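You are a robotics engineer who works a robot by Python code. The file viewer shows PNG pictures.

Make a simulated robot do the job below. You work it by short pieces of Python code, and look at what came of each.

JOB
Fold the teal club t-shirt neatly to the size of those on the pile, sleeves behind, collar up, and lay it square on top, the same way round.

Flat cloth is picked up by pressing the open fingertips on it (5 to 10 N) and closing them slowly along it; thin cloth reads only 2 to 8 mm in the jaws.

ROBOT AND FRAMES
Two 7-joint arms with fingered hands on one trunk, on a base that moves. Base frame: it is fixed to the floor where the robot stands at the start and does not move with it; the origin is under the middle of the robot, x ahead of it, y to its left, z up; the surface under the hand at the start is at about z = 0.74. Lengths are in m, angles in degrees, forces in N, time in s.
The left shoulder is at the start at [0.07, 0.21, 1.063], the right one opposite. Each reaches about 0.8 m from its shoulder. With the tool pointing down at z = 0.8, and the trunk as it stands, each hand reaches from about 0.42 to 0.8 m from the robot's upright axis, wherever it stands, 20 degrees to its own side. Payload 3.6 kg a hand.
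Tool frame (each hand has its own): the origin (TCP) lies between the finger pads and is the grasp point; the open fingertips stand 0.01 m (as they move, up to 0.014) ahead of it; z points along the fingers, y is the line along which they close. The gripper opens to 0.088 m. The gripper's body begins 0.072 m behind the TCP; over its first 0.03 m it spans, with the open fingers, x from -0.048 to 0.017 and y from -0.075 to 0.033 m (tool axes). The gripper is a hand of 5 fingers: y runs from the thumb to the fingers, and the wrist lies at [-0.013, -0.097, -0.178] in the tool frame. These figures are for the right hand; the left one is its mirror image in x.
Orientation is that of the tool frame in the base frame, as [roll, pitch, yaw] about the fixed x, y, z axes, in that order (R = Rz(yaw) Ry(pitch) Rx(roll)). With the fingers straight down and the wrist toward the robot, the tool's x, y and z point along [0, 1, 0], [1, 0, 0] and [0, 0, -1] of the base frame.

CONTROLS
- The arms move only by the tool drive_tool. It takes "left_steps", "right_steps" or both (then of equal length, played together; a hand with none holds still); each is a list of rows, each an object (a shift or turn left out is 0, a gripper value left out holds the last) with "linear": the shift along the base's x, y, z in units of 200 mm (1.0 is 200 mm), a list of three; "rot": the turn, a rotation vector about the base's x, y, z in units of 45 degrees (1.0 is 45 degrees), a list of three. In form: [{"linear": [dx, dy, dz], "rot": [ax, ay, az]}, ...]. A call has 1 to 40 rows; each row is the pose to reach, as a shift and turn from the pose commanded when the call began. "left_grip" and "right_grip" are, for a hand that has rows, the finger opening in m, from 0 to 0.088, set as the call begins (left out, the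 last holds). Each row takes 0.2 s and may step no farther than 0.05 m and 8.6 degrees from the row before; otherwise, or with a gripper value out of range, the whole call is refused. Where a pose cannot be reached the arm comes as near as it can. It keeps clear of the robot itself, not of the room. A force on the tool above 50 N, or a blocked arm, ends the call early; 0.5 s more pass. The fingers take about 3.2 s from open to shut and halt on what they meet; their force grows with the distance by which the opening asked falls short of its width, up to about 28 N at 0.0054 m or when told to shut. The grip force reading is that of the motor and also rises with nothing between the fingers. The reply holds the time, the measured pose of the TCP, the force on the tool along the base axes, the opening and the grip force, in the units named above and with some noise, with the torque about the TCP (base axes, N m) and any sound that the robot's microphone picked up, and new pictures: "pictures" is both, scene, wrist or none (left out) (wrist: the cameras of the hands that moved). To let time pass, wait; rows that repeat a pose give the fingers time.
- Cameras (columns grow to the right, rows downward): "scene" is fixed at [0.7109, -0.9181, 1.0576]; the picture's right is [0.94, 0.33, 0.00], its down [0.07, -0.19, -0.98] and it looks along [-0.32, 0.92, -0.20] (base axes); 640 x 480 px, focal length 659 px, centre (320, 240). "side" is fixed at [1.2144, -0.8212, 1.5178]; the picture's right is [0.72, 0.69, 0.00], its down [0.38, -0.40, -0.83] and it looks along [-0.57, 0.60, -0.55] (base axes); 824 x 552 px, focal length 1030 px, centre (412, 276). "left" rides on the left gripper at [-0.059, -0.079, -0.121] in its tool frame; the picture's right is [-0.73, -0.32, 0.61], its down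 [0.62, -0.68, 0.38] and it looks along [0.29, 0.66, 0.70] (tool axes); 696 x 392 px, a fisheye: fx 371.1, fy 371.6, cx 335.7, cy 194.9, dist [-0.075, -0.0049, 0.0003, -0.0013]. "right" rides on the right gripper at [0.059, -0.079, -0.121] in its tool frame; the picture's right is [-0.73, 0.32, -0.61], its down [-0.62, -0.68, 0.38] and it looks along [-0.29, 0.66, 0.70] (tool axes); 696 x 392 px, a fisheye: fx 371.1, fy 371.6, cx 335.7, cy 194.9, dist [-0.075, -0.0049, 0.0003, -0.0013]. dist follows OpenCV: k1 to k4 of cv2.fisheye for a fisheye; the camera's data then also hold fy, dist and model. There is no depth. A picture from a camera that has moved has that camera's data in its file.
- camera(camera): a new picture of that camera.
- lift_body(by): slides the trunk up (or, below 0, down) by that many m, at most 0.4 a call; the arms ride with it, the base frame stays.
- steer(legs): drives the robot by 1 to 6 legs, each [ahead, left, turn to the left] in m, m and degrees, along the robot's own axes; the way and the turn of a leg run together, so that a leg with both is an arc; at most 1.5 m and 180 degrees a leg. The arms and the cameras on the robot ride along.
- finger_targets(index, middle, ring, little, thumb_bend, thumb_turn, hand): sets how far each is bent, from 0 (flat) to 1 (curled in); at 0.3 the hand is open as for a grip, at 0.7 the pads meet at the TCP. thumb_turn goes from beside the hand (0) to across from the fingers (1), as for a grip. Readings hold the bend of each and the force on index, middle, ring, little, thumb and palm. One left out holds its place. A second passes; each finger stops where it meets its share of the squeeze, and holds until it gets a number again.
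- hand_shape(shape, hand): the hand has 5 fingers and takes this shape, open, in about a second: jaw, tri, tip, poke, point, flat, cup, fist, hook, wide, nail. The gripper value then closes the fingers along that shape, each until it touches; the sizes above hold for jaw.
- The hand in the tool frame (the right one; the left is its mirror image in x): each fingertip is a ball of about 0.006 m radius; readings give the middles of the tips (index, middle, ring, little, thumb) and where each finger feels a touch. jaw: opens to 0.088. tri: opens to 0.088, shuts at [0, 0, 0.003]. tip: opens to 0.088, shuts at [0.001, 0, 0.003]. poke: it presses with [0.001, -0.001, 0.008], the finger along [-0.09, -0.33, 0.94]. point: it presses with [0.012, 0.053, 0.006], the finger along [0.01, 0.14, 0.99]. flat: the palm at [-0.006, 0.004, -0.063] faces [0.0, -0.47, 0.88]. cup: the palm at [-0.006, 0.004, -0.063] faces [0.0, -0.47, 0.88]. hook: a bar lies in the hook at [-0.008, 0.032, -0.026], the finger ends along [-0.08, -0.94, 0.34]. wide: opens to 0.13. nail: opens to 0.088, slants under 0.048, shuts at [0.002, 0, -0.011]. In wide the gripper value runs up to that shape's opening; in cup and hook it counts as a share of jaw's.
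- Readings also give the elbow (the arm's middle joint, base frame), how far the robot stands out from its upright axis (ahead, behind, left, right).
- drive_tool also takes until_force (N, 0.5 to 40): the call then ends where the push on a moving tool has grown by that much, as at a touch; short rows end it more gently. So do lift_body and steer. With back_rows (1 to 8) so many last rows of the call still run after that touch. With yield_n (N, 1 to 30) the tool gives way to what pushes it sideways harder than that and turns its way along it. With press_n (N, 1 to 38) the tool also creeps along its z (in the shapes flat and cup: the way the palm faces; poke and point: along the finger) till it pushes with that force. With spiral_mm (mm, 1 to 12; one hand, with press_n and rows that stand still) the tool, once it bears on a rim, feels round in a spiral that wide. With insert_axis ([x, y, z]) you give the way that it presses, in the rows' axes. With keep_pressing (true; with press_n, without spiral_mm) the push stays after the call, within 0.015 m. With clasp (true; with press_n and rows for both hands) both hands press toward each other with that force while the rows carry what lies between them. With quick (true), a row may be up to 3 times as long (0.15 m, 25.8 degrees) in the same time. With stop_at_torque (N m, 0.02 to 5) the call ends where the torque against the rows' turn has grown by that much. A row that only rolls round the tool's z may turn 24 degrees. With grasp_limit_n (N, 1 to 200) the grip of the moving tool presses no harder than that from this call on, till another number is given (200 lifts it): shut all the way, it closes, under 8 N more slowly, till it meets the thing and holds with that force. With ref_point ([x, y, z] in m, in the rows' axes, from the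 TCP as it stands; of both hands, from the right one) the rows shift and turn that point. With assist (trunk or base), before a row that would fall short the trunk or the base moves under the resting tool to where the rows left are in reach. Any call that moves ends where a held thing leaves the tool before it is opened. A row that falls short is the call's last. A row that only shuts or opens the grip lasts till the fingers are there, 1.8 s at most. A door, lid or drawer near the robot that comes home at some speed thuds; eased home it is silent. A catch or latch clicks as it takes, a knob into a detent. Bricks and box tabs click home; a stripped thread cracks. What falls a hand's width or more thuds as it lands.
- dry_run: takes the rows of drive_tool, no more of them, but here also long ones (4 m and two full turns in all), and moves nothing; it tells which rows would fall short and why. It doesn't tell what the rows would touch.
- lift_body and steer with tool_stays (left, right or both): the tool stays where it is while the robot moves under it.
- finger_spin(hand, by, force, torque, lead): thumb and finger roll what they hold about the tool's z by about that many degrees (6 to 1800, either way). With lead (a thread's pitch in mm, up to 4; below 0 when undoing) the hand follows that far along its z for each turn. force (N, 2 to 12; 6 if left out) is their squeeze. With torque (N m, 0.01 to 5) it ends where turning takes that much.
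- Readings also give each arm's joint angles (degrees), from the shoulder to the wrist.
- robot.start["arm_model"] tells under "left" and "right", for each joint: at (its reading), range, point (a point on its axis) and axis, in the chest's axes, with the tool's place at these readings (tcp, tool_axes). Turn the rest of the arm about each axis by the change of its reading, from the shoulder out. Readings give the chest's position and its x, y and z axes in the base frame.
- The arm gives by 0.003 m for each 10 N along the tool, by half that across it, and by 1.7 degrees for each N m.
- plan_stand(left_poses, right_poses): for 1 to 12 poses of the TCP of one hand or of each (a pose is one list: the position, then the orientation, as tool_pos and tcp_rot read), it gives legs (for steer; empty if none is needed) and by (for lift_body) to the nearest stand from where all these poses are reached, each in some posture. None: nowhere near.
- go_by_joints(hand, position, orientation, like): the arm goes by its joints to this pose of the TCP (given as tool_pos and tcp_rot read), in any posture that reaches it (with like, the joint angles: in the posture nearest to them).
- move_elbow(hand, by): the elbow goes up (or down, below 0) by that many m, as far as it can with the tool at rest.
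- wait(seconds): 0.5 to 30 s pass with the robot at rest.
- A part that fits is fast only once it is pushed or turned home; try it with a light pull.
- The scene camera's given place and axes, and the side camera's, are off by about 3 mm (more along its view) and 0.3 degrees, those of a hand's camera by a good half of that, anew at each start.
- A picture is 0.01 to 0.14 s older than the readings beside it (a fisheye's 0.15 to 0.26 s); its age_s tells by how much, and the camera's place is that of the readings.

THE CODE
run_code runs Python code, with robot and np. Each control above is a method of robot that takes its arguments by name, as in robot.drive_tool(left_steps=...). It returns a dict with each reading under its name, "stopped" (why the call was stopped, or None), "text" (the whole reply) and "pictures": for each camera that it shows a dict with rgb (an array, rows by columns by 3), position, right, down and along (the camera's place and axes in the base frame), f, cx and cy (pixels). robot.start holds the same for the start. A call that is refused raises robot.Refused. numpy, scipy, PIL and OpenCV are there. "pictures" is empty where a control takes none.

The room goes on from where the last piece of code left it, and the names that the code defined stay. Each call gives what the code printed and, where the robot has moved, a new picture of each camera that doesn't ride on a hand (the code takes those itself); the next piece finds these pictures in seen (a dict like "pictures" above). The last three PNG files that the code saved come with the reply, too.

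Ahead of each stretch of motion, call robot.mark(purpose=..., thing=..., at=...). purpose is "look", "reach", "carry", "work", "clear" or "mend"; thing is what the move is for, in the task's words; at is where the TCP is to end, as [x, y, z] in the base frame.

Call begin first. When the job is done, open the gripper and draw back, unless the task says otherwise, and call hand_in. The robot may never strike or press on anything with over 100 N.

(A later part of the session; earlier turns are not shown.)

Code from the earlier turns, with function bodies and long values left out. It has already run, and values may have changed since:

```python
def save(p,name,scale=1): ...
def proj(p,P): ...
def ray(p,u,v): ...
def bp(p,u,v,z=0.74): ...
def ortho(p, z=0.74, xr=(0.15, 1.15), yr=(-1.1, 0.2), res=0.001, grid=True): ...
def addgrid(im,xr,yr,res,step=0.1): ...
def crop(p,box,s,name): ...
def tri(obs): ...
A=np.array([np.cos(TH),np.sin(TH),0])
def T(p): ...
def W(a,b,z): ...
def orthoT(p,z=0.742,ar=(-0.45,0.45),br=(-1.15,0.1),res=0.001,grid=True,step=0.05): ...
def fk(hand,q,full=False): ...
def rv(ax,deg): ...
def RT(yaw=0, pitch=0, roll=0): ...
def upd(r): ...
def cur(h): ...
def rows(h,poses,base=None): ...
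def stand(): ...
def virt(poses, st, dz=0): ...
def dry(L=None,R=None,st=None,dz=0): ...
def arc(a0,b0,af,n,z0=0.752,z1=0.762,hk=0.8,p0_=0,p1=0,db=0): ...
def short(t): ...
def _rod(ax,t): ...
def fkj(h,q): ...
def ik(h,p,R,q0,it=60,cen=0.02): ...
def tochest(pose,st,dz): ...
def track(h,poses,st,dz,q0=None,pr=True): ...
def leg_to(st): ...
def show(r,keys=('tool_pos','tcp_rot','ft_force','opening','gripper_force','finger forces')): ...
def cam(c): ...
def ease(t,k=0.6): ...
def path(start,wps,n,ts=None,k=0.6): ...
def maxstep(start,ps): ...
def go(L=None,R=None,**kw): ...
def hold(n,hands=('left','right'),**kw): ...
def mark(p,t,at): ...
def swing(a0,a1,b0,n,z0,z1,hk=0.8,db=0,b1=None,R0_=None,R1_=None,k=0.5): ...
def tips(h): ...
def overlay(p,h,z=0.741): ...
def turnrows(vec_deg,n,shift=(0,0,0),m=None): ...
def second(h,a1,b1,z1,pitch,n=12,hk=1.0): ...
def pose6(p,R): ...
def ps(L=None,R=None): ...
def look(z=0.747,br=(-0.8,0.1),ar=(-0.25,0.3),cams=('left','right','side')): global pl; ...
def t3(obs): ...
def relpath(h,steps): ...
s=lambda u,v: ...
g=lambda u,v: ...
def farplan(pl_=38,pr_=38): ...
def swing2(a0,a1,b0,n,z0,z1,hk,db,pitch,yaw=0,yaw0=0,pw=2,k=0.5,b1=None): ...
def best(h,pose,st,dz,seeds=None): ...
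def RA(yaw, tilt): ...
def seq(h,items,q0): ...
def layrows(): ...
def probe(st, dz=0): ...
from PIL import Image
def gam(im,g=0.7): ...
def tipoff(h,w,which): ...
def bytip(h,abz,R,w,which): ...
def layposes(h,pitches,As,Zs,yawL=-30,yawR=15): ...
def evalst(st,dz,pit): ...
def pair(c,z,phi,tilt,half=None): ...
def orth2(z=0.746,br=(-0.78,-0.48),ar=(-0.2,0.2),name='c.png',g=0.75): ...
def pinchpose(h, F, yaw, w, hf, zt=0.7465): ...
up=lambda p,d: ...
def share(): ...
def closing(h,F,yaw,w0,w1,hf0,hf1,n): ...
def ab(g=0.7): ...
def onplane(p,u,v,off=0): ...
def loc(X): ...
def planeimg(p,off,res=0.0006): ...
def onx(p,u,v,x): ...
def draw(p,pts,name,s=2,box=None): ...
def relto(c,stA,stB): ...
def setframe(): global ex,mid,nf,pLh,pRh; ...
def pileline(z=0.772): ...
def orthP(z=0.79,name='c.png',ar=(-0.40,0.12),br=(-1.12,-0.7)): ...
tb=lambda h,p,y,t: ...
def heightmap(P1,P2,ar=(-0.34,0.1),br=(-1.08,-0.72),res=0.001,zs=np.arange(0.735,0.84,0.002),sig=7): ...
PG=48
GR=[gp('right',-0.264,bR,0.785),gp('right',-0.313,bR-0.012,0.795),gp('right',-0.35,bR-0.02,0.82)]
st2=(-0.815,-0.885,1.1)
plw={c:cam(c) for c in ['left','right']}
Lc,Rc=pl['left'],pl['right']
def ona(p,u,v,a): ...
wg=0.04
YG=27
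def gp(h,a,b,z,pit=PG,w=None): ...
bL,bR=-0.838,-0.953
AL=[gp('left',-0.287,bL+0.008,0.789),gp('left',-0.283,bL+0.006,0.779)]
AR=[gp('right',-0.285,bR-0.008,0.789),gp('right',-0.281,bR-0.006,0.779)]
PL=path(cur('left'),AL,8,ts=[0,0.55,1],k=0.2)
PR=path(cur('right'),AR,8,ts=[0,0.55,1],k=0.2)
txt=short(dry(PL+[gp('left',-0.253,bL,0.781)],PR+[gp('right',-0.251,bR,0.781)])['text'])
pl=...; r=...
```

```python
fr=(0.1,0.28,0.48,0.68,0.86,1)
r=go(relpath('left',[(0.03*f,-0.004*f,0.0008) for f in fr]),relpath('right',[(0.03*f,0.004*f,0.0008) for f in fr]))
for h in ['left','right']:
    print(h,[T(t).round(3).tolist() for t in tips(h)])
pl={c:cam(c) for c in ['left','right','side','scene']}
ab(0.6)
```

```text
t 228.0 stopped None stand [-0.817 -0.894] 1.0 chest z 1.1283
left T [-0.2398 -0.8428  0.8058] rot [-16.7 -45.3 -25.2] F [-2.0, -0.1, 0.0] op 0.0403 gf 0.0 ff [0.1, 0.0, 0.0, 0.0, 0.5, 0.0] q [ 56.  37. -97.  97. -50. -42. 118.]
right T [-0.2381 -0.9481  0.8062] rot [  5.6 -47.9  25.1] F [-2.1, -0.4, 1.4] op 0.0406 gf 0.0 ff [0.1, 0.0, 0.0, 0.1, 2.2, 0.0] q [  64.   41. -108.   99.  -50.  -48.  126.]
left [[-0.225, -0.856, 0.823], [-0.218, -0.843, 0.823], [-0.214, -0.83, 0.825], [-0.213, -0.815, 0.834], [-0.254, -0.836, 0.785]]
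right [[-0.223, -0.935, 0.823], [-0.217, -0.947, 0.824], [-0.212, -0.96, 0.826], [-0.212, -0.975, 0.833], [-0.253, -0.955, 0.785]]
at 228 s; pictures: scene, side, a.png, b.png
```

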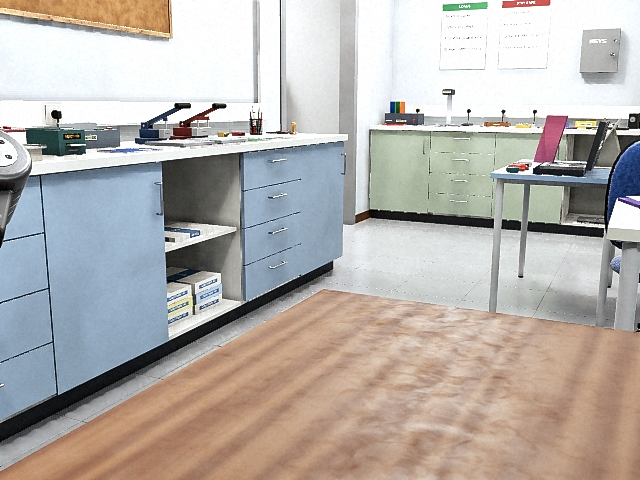

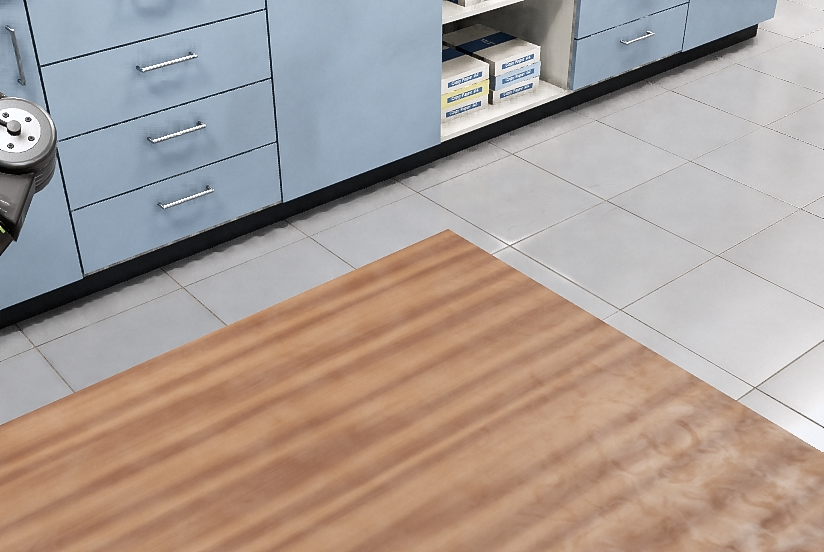

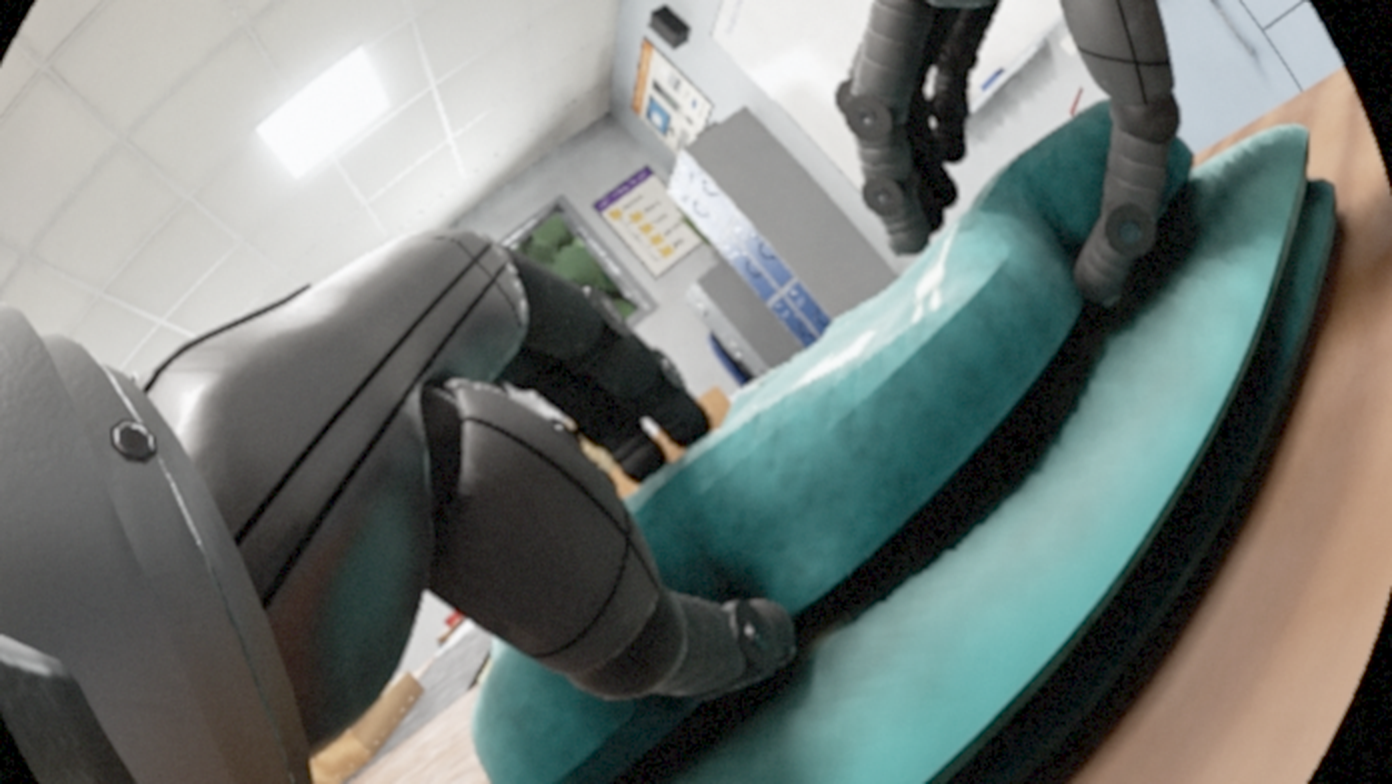

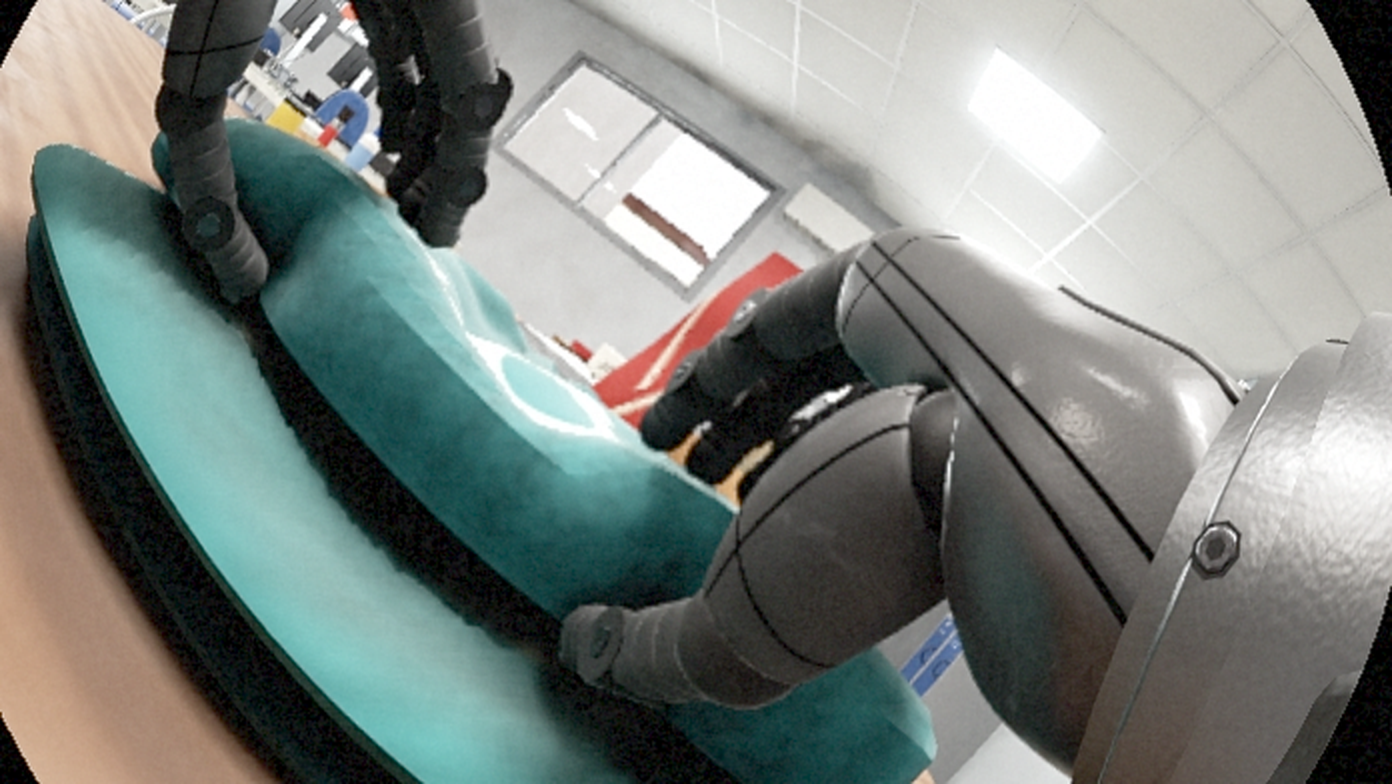

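```python
pl={c:cam(c) for c in ['left','right','side','scene']}
ab(pl)
show()
import inspect
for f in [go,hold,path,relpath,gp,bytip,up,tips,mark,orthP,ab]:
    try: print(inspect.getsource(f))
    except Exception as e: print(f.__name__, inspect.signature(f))
```

```text
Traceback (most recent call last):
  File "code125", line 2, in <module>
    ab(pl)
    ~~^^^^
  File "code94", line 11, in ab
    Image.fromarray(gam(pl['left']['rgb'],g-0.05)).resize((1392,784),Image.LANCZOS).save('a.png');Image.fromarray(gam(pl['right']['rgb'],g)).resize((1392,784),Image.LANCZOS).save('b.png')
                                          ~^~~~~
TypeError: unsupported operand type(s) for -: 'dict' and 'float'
at 228 s; pictures: none, as the robot has not moved
```

```python
ab(0.7)
import inspect
print(tips('left'));print(tips('right'))
print(cur('left'))
```

```text
<lambda> (p, d)
[[ 0.3886 -0.7371  0.8229]
 [ 0.3971 -0.7249  0.8228]
 [ 0.4023 -0.7125  0.8248]
 [ 0.4045 -0.6974  0.8338]
 [ 0.3616 -0.7137  0.785 ]]
[[ 0.3808 -0.8148  0.8229]
 [ 0.386  -0.8282  0.8235]
 [ 0.3889 -0.8413  0.8262]
 [ 0.3877 -0.8563  0.8335]
 [ 0.3492 -0.8315  0.7852]]
(array([ 0.3751, -0.7217,  0.8058]), array([[ 0.5519,  0.5598,  0.6181],
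       [ 0.8339, -0.369 , -0.4105],
       [-0.0017,  0.742 , -0.6704]]))
at 228 s; pictures: a.png, b.png
```

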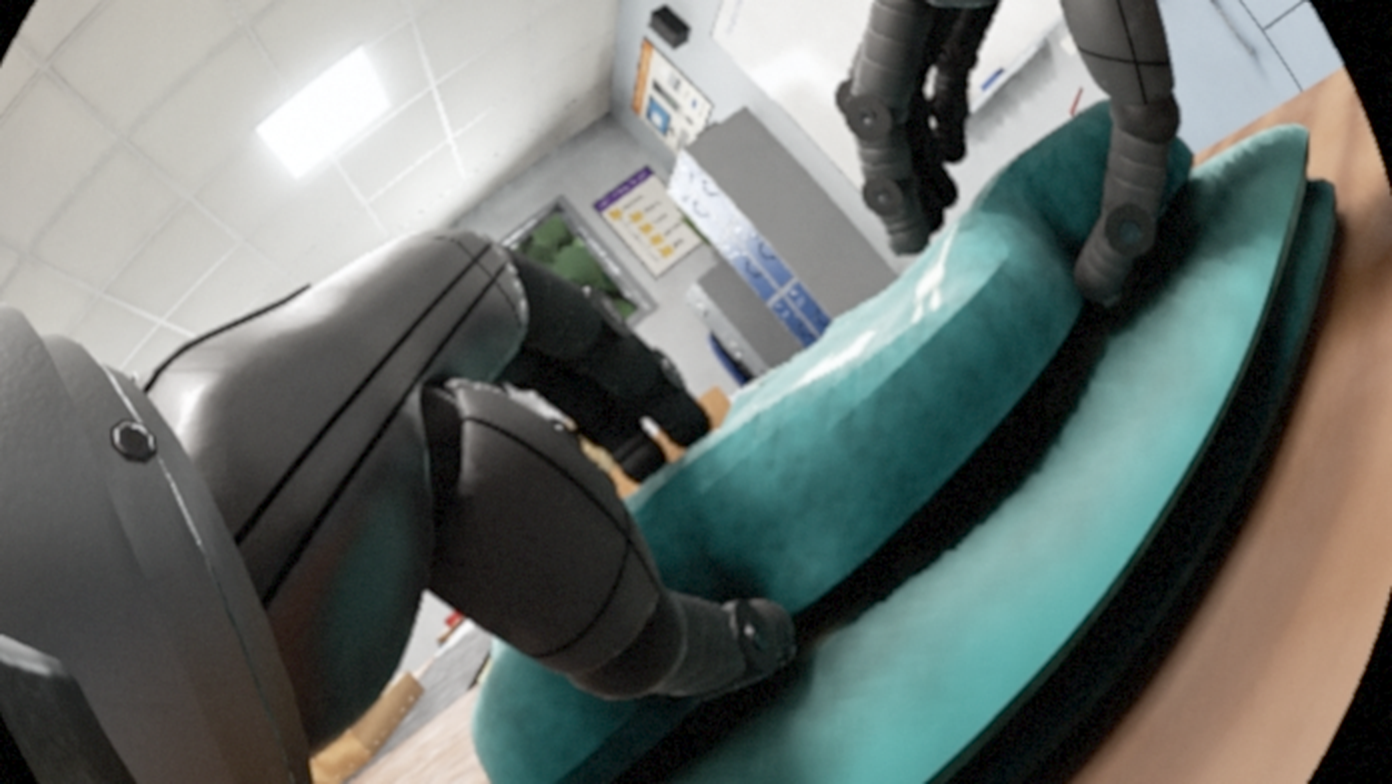

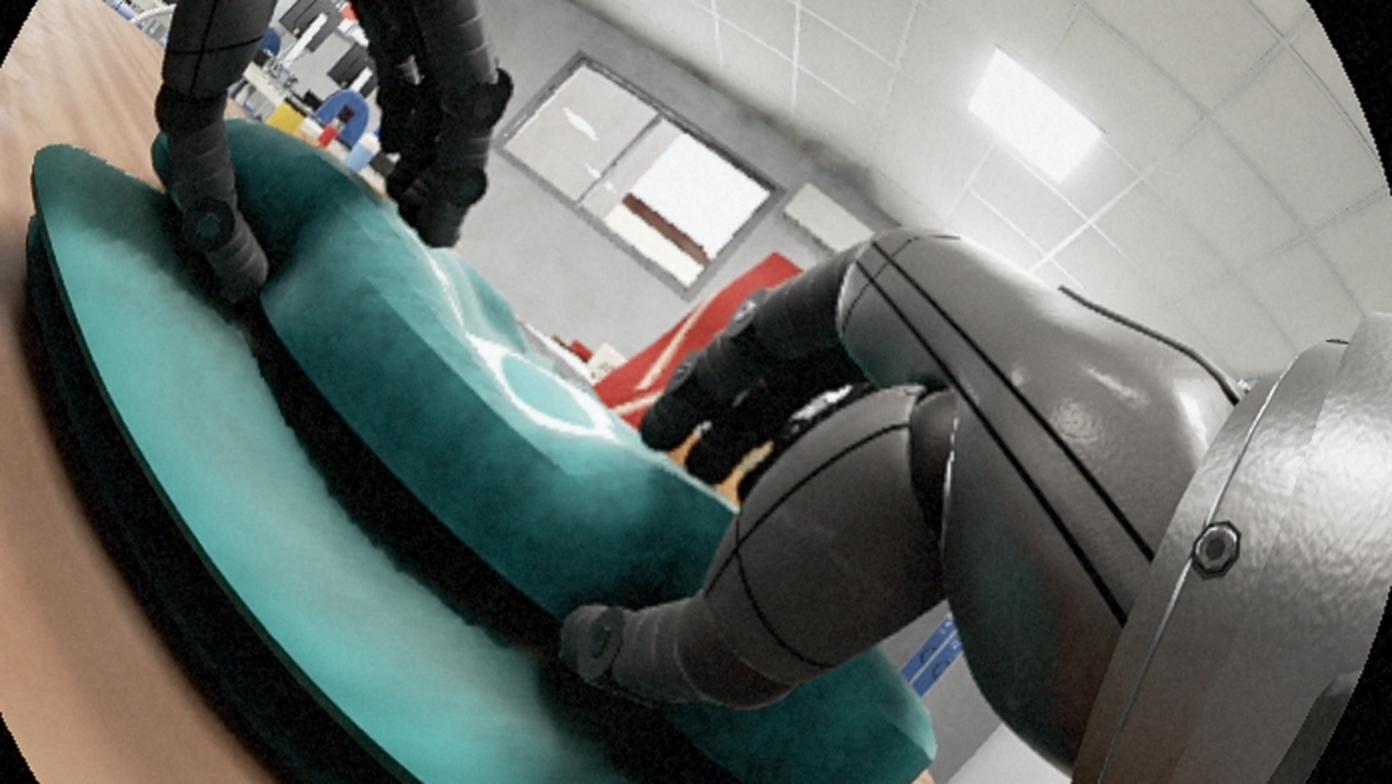

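```python
print([T(p).round(3) for p in tips('left')])
mark('reach','teal club t-shirt, fold end', W(-0.237,-0.843,0.798))
st=[(0.003*s,0,-0.008*s) for s in [0.0,0.1,0.25,0.45,0.65,0.85,1,1,1,1]]
L=relpath('left',st);R=relpath('right',st)
r=go(L,R,left_grip=0.0,right_grip=0.0)
pl={c:cam(c) for c in ['left','right']}
ab(0.7)
print([T(p).round(3) for p in tips('left')]);print([T(p).round(3) for p in tips('right')])
```

```text
[array([-0.225, -0.856,  0.823]), array([-0.218, -0.843,  0.823]), array([-0.214, -0.83 ,  0.825]), array([-0.213, -0.815,  0.834]), array([-0.254, -0.836,  0.785])]
t 232.2 stopped None stand [-0.817 -0.894] 1.0 chest z 1.1283
left T [-0.2372 -0.8429  0.7998] rot [-16.6 -45.5 -25.2] F [-3.3, -1.0, 4.8] op 0.0 gf 19.8 ff [0.1, 0.0, 0.0, 0.1, 0.1, 0.0] q [ 55.  37. -97.  95. -52. -42. 119.]
right T [-0.2354 -0.9485  0.7993] rot [  5.5 -48.1  25.2] F [-1.9, 0.7, 3.2] op 0.0 gf 20.4 ff [0.1, 0.0, 0.1, 0.1, 0.1, 0.0] q [  63.   40. -108.   97.  -52.  -48.  127.]
[array([-0.235, -0.85 ,  0.8  ]), array([-0.229, -0.837,  0.799]), array([-0.225, -0.822,  0.8  ]), array([-0.228, -0.808,  0.806]), array([-0.243, -0.841,  0.787])]
[array([-0.232, -0.941,  0.8  ]), array([-0.226, -0.953,  0.8  ]), array([-0.224, -0.97 ,  0.799]), array([-0.226, -0.984,  0.806]), array([-0.241, -0.949,  0.789])]
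at 232 s; pictures: scene, side, a.png, b.png
```

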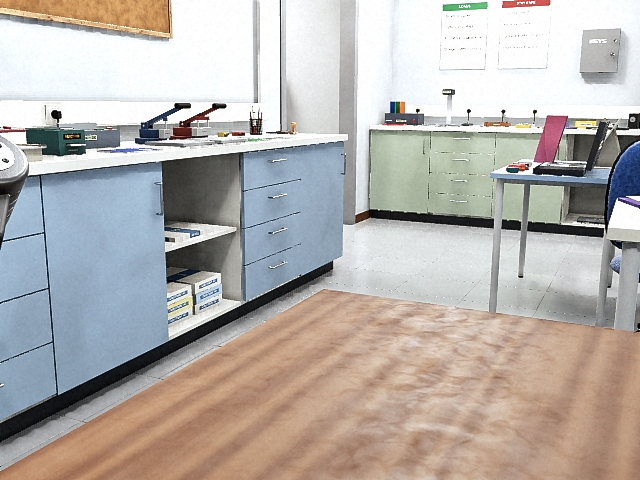

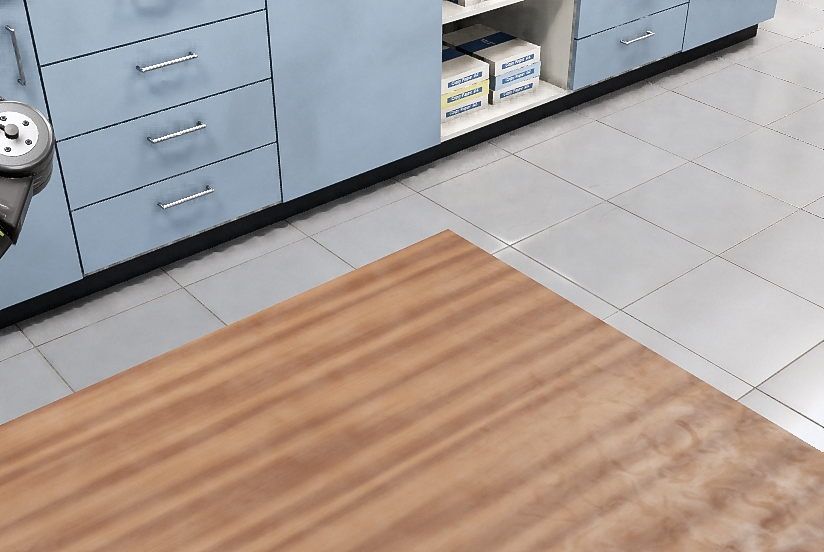

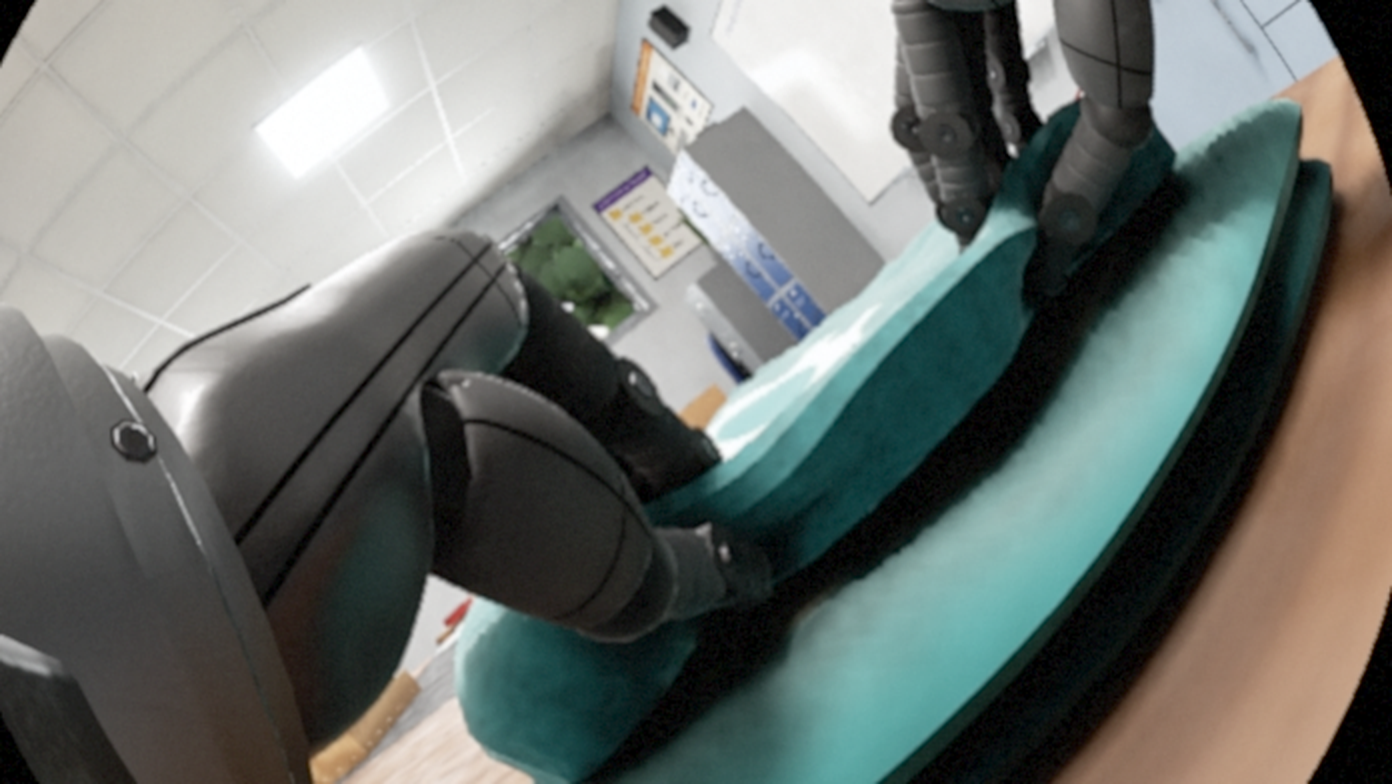

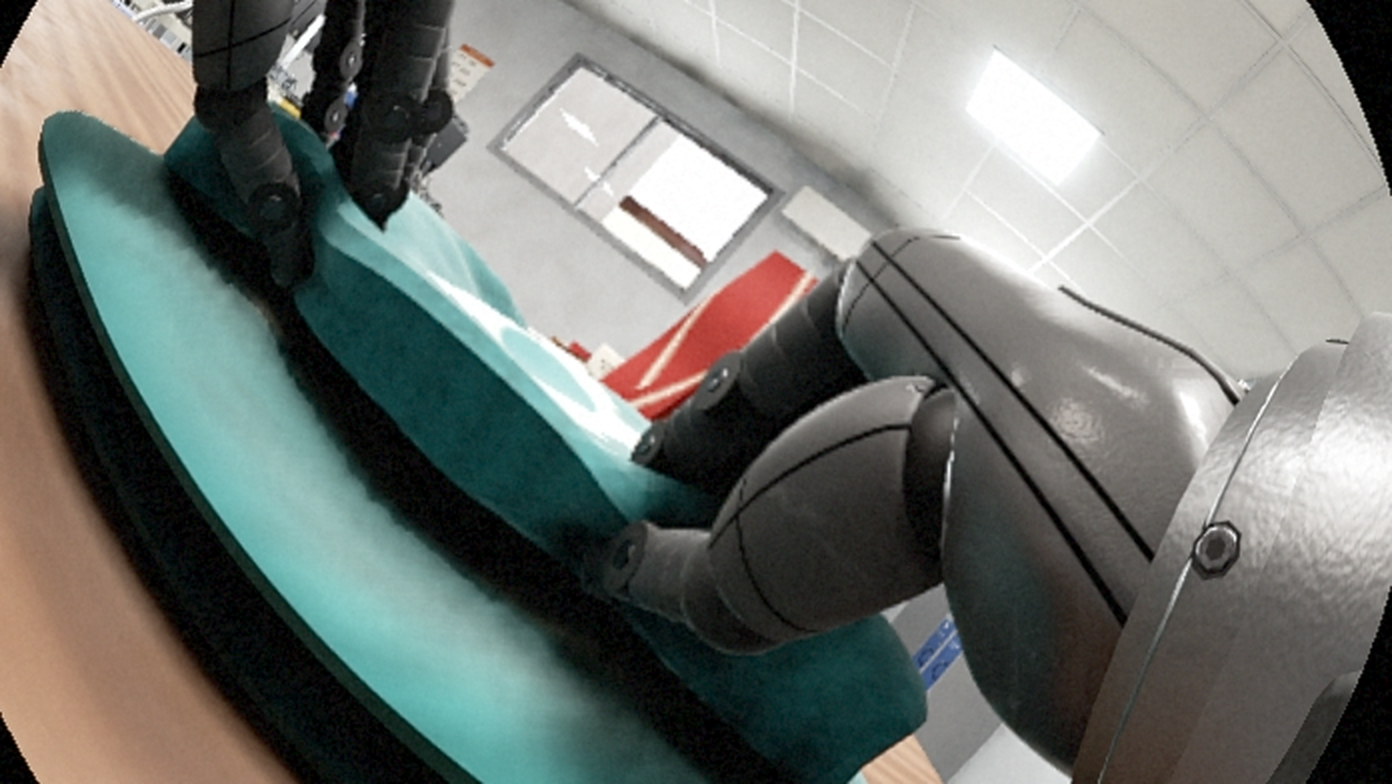

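```python
mark('carry','teal club t-shirt, square on the pile', W(-0.280,-0.853,0.803))
n=8
ss=[(1-np.cos(np.pi*(i+1)/n))/2 for i in range(n)]
st=[(-0.043*s,-0.010*s,0.005*min(1,(i+1)/2)) for i,s in enumerate(ss)]
L=relpath('left',st);R=relpath('right',st)
print(short(dry(L,R)['text']))
r=go(L,R)
pl={c:cam(c) for c in ['left','right']}
ab(0.7)
print([T(p).round(3) for p in tips('left')]);print([T(p).round(3) for p in tips('right')])
```

```text
every row is in reach
t 234.2 stopped None stand [-0.817 -0.894] 1.0 chest z 1.1279
left T [-0.2786 -0.8532  0.8032] rot [-16.6 -45.4 -25.2] F [0.1, -0.3, 0.2] op 0.0 gf 19.7 ff [0.0, 0.0, 0.1, 0.0, 0.0, 0.1] q [ 52.  39. -97. 104. -50. -48. 113.]
right T [-0.2771 -0.9587  0.8025] rot [  5.5 -48.   25.2] F [0.9, -0.5, 0.2] op 0.0 gf 20.0 ff [0.1, 0.0, 0.0, 0.0, 0.1, 0.0] q [  62.   45. -109.  107.  -53.  -52.  123.]
[array([-0.276, -0.86 ,  0.803]), array([-0.27 , -0.847,  0.802]), array([-0.266, -0.832,  0.803]), array([-0.27 , -0.818,  0.81 ]), array([-0.284, -0.851,  0.79 ])]
[array([-0.274, -0.951,  0.803]), array([-0.267, -0.965,  0.803]), array([-0.266, -0.98 ,  0.802]), array([-0.268, -0.994,  0.81 ]), array([-0.282, -0.96 ,  0.792])]
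at 234 s; pictures: scene, side, a.png, b.png
```

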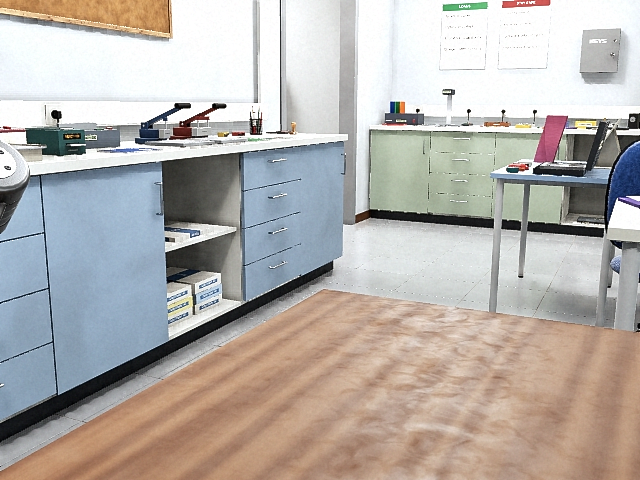

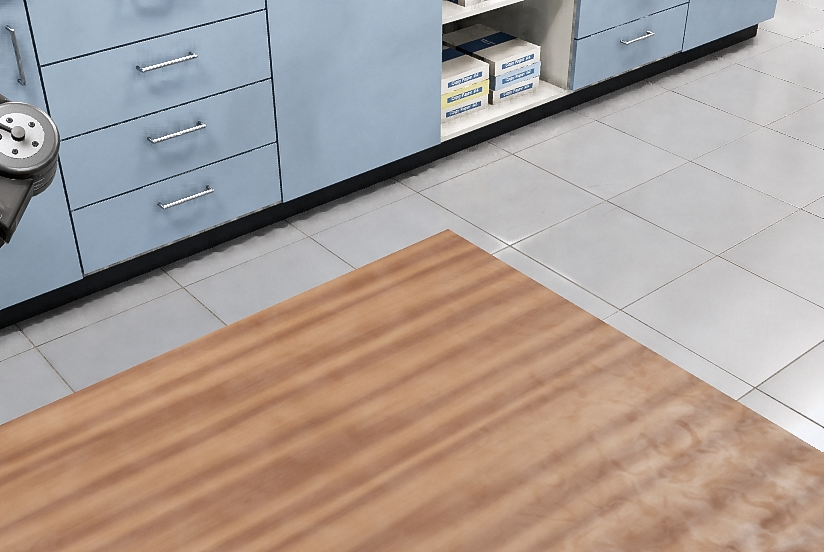

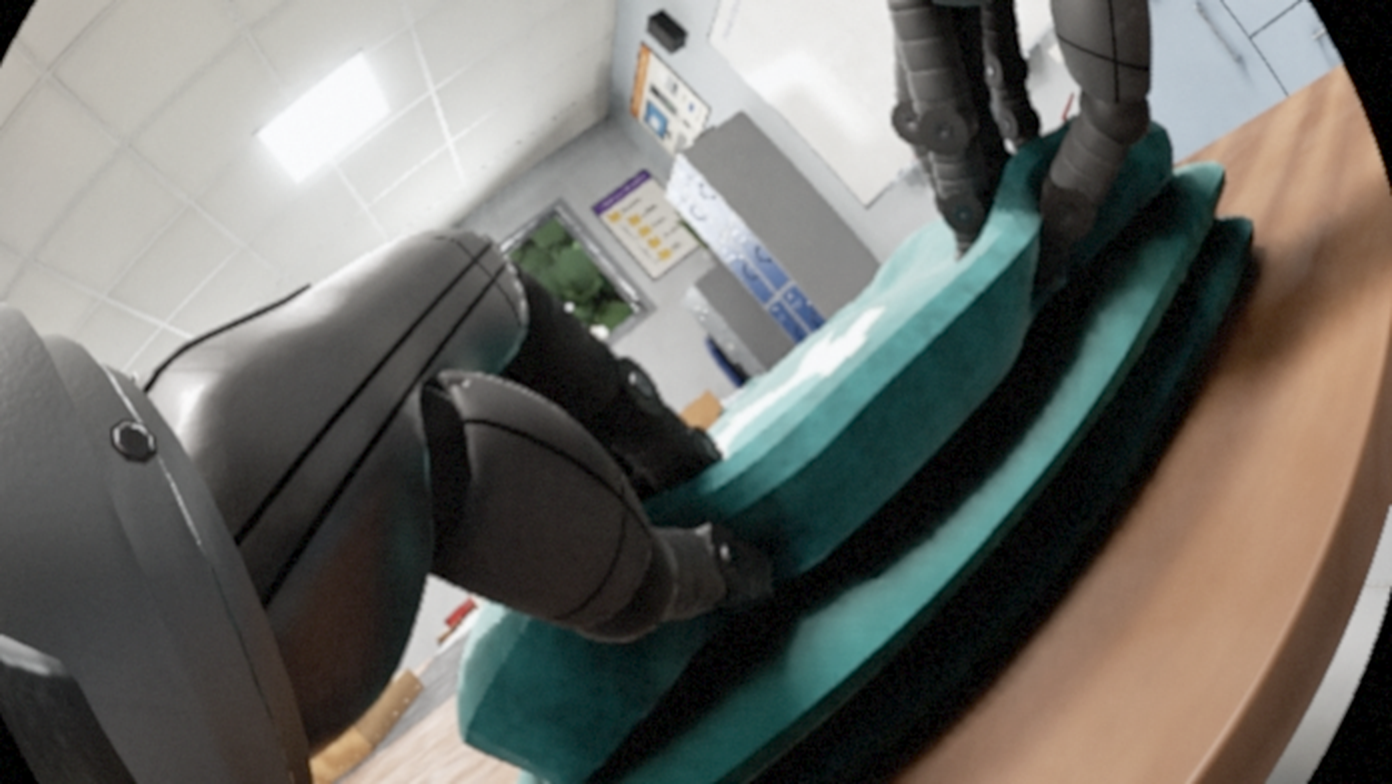

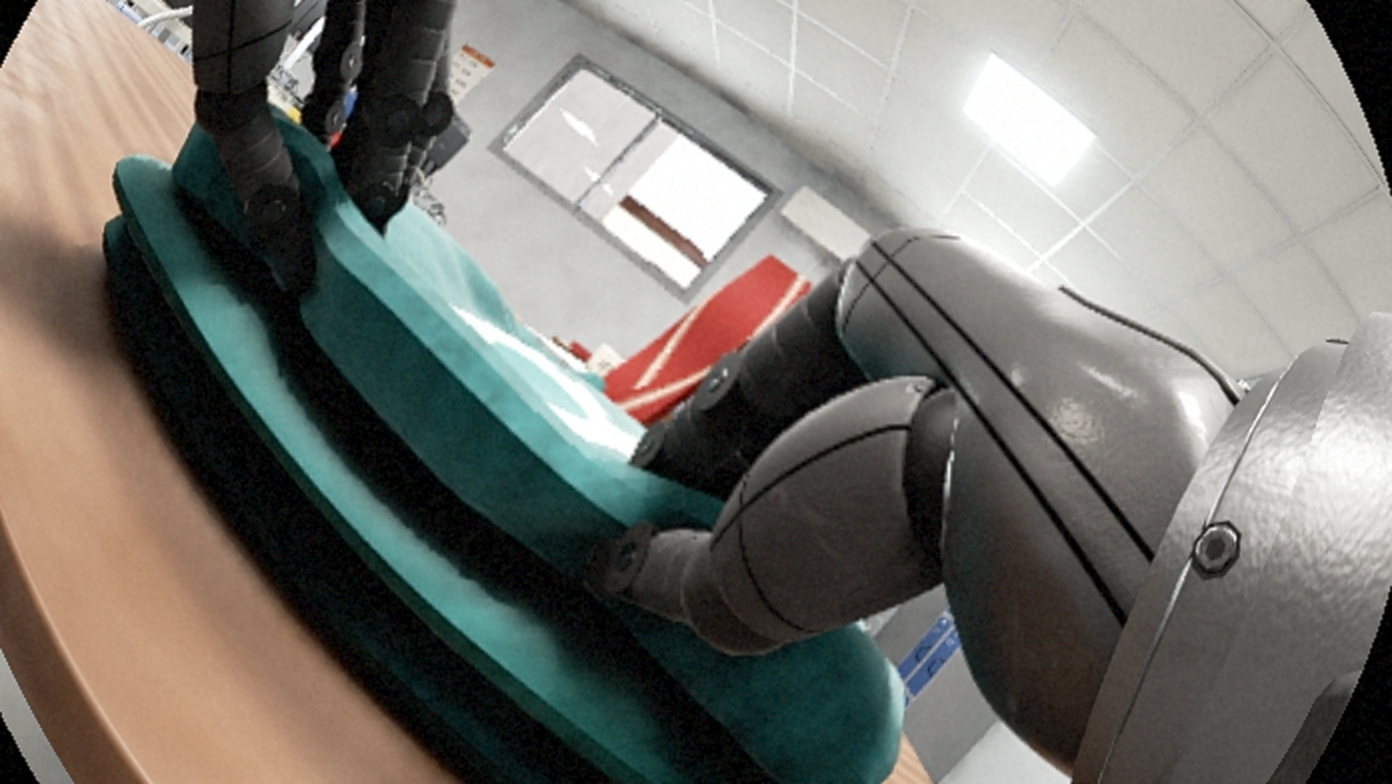

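```python
def tt(l,r_):
    return t3([(pl['left'],l[0]/2,l[1]/2),(pl['right'],r_[0]/2,r_[1]/2)])
print(tt((1168,150),(900,700)))
print(tt((465,738),(176,178)))
print(tt((462,670),(195,125)))
for c in ['left','right']: print(T(np.array(pl[c]['position'])))
orthP(0.777)
```

```text
(array([-0.3045, -1.0147,  0.8012]), array([0.0113, 0.0113]))
(array([-0.2885, -0.7884,  0.7913]), array([0.01, 0.01]))
(array([-0.3068, -0.8036,  0.8072]), array([0.007, 0.007]))
[-0.432  -0.8411  0.8251]
[-0.4312 -0.971   0.8254]
at 234 s; pictures: c.png
```

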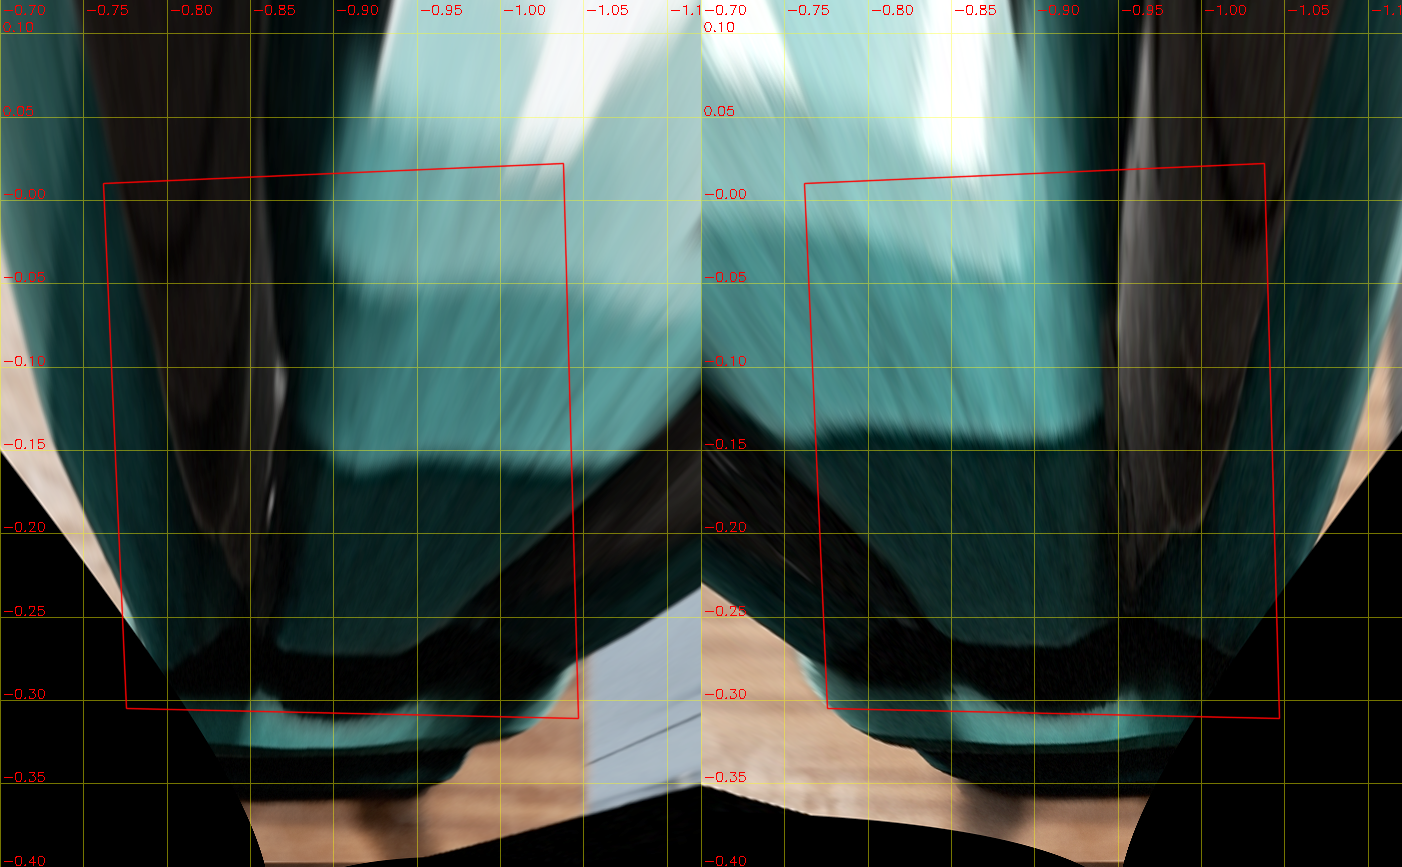

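```python
mark('clear','teal club t-shirt', W(-0.283,-0.853,0.813))
ss=[0,0,0.1,0.2,0.3,0.4,0.5,0.6,0.7,0.8,0.9,1,1,1]
st=[(-0.003*s,0,0.009*s) for s in ss]
L=relpath('left',st);R=relpath('right',st)
r=go(L,R,left_grip=0.04,right_grip=0.04)
pl={c:cam(c) for c in ['left','right']}
ab(0.7)
print([T(p).round(3) for p in tips('left')]);print([T(p).round(3) for p in tips('right')])
```

```text
t 238.2 stopped None stand [-0.817 -0.894] 1.0 chest z 1.1292
left T [-0.2819 -0.8531  0.8116] rot [-16.6 -45.4 -25.2] F [-1.7, -0.7, -0.4] op 0.0403 gf 0.1 ff [0.1, 0.0, 0.0, 0.1, 0.0, 0.0] q [ 53.  39. -97. 106. -49. -48. 111.]
right T [-0.2803 -0.9586  0.8118] rot [  5.6 -48.   25.1] F [-0.7, -0.5, -1.1] op 0.0413 gf 0.0 ff [0.1, 0.0, 0.0, 0.1, 0.1, 0.1] q [  63.   46. -110.  109.  -51.  -53.  122.]
[array([-0.266, -0.867,  0.829]), array([-0.26 , -0.854,  0.828]), array([-0.255, -0.84 ,  0.832]), array([-0.255, -0.826,  0.839]), array([-0.296, -0.846,  0.789])]
[array([-0.265, -0.946,  0.829]), array([-0.259, -0.957,  0.828]), array([-0.254, -0.971,  0.831]), array([-0.254, -0.985,  0.839]), array([-0.294, -0.965,  0.79 ])]
at 238 s; pictures: scene, side, a.png, b.png
```

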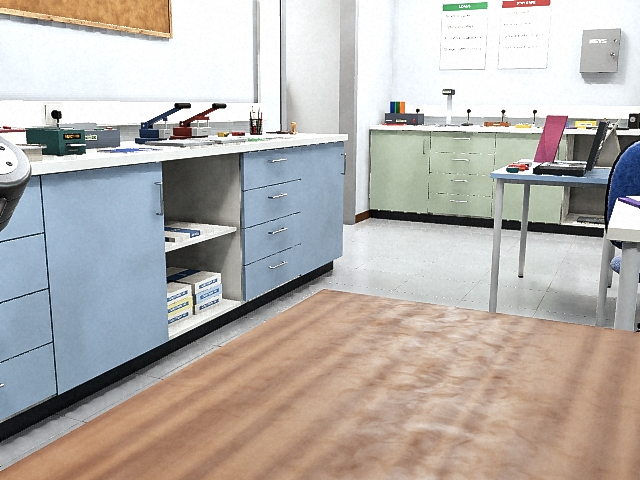

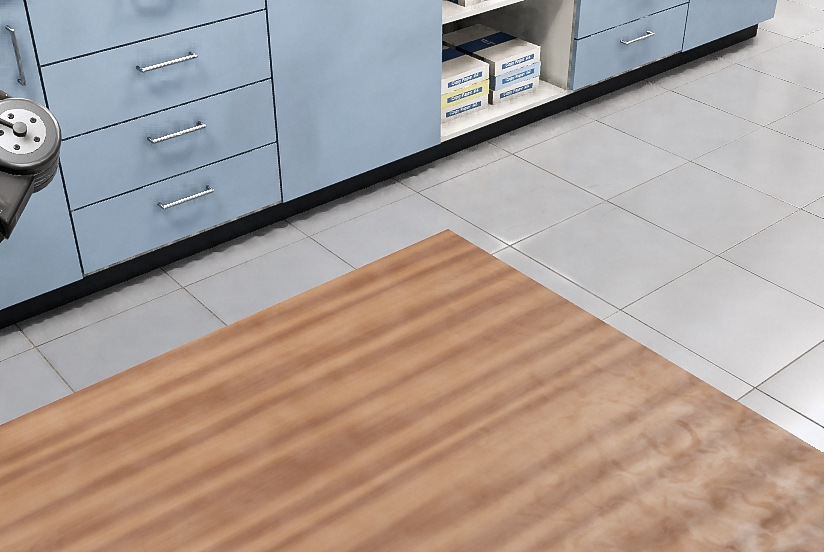

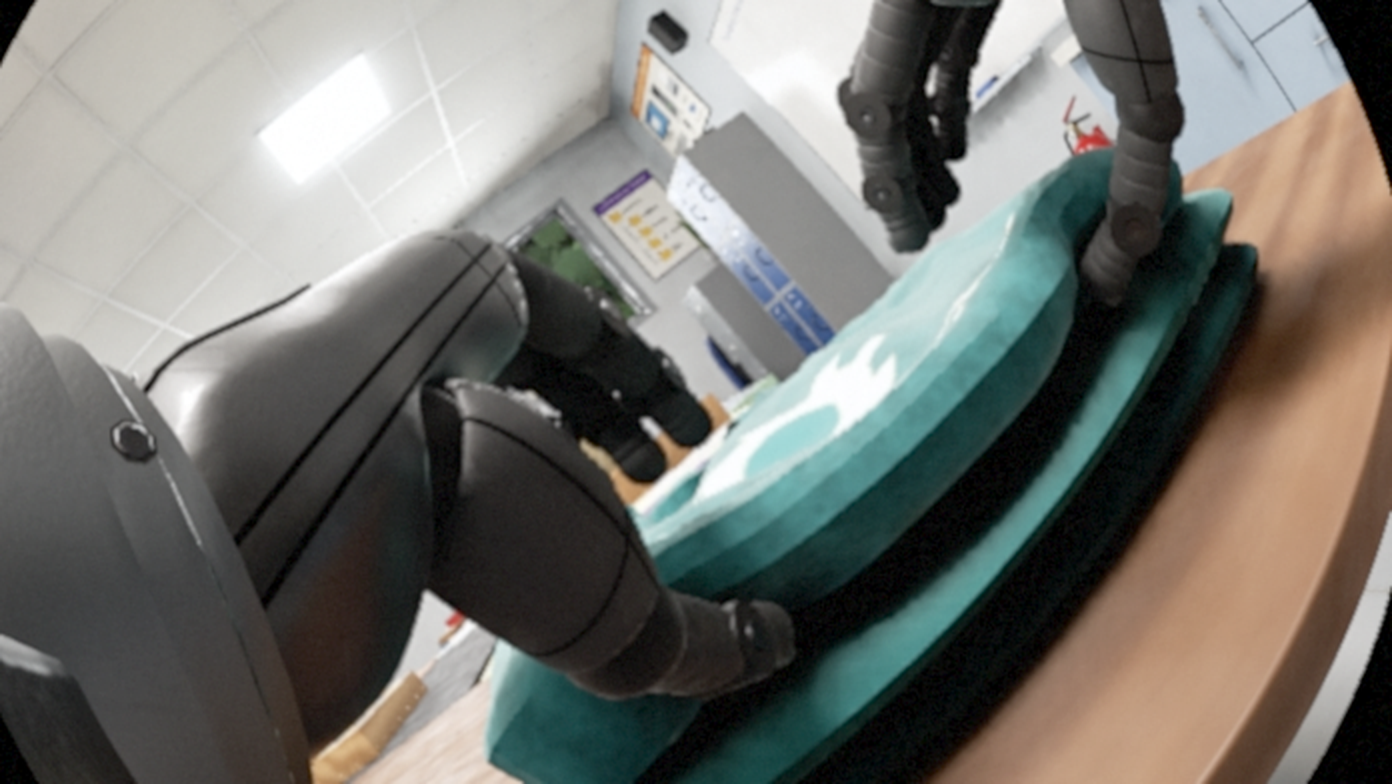

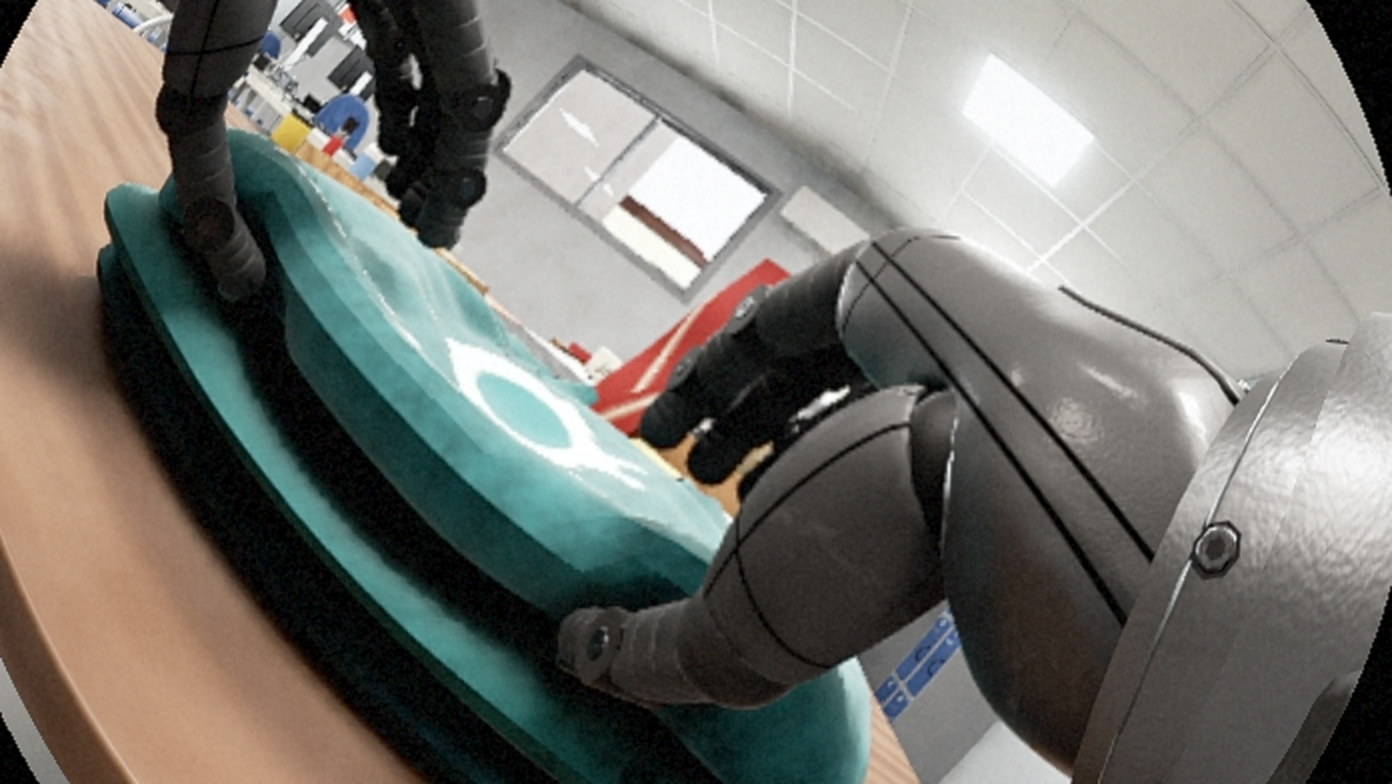

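```python
pL,RL=cur('left');pR,RR=cur('right')
aL=T(pL);aR=T(pR)
wL=[(W(aL[0]-0.035,aL[1]+0.004,aL[2]+0.006),RL),(W(-0.325,-0.82,0.88),RT(-28,32)),(W(-0.27,-0.75,0.99),RT(-30,-14))]
wR=[(W(aR[0]-0.035,aR[1]-0.004,aR[2]+0.006),RR),(W(-0.325,-0.995,0.88),RT(28,32)),(W(-0.27,-1.07,0.99),RT(30,-14))]
L=path((pL,RL),wL,20,ts=[0.22,0.5,1.0]);R=path((pR,RR),wR,20,ts=[0.22,0.5,1.0])
for p,Rm in L: print(T(p).round(3), T(p+Rm@np.array([0,-0.026,0.002])).round(3))
print(short(dry(L,R)['text']))
```

```text
Traceback (most recent call last):
  File "code131", line 5, in <module>
    L=path((pL,RL),wL,20,ts=[0.22,0.5,1.0]);R=path((pR,RR),wR,20,ts=[0.22,0.5,1.0])
  File "code12", line 9, in path
    Pt=np.array([T(p) for p in P]);f=PchipInterpolator(ts,Pt);sl=Slerp(ts,Rs)
                                     ~~~~~~~~~~~~~~~~~^^^^^^^
ValueError: The length of `y` along `axis`=0 doesn't match the length of `x`
at 238 s; pictures: none, as the robot has not moved
```

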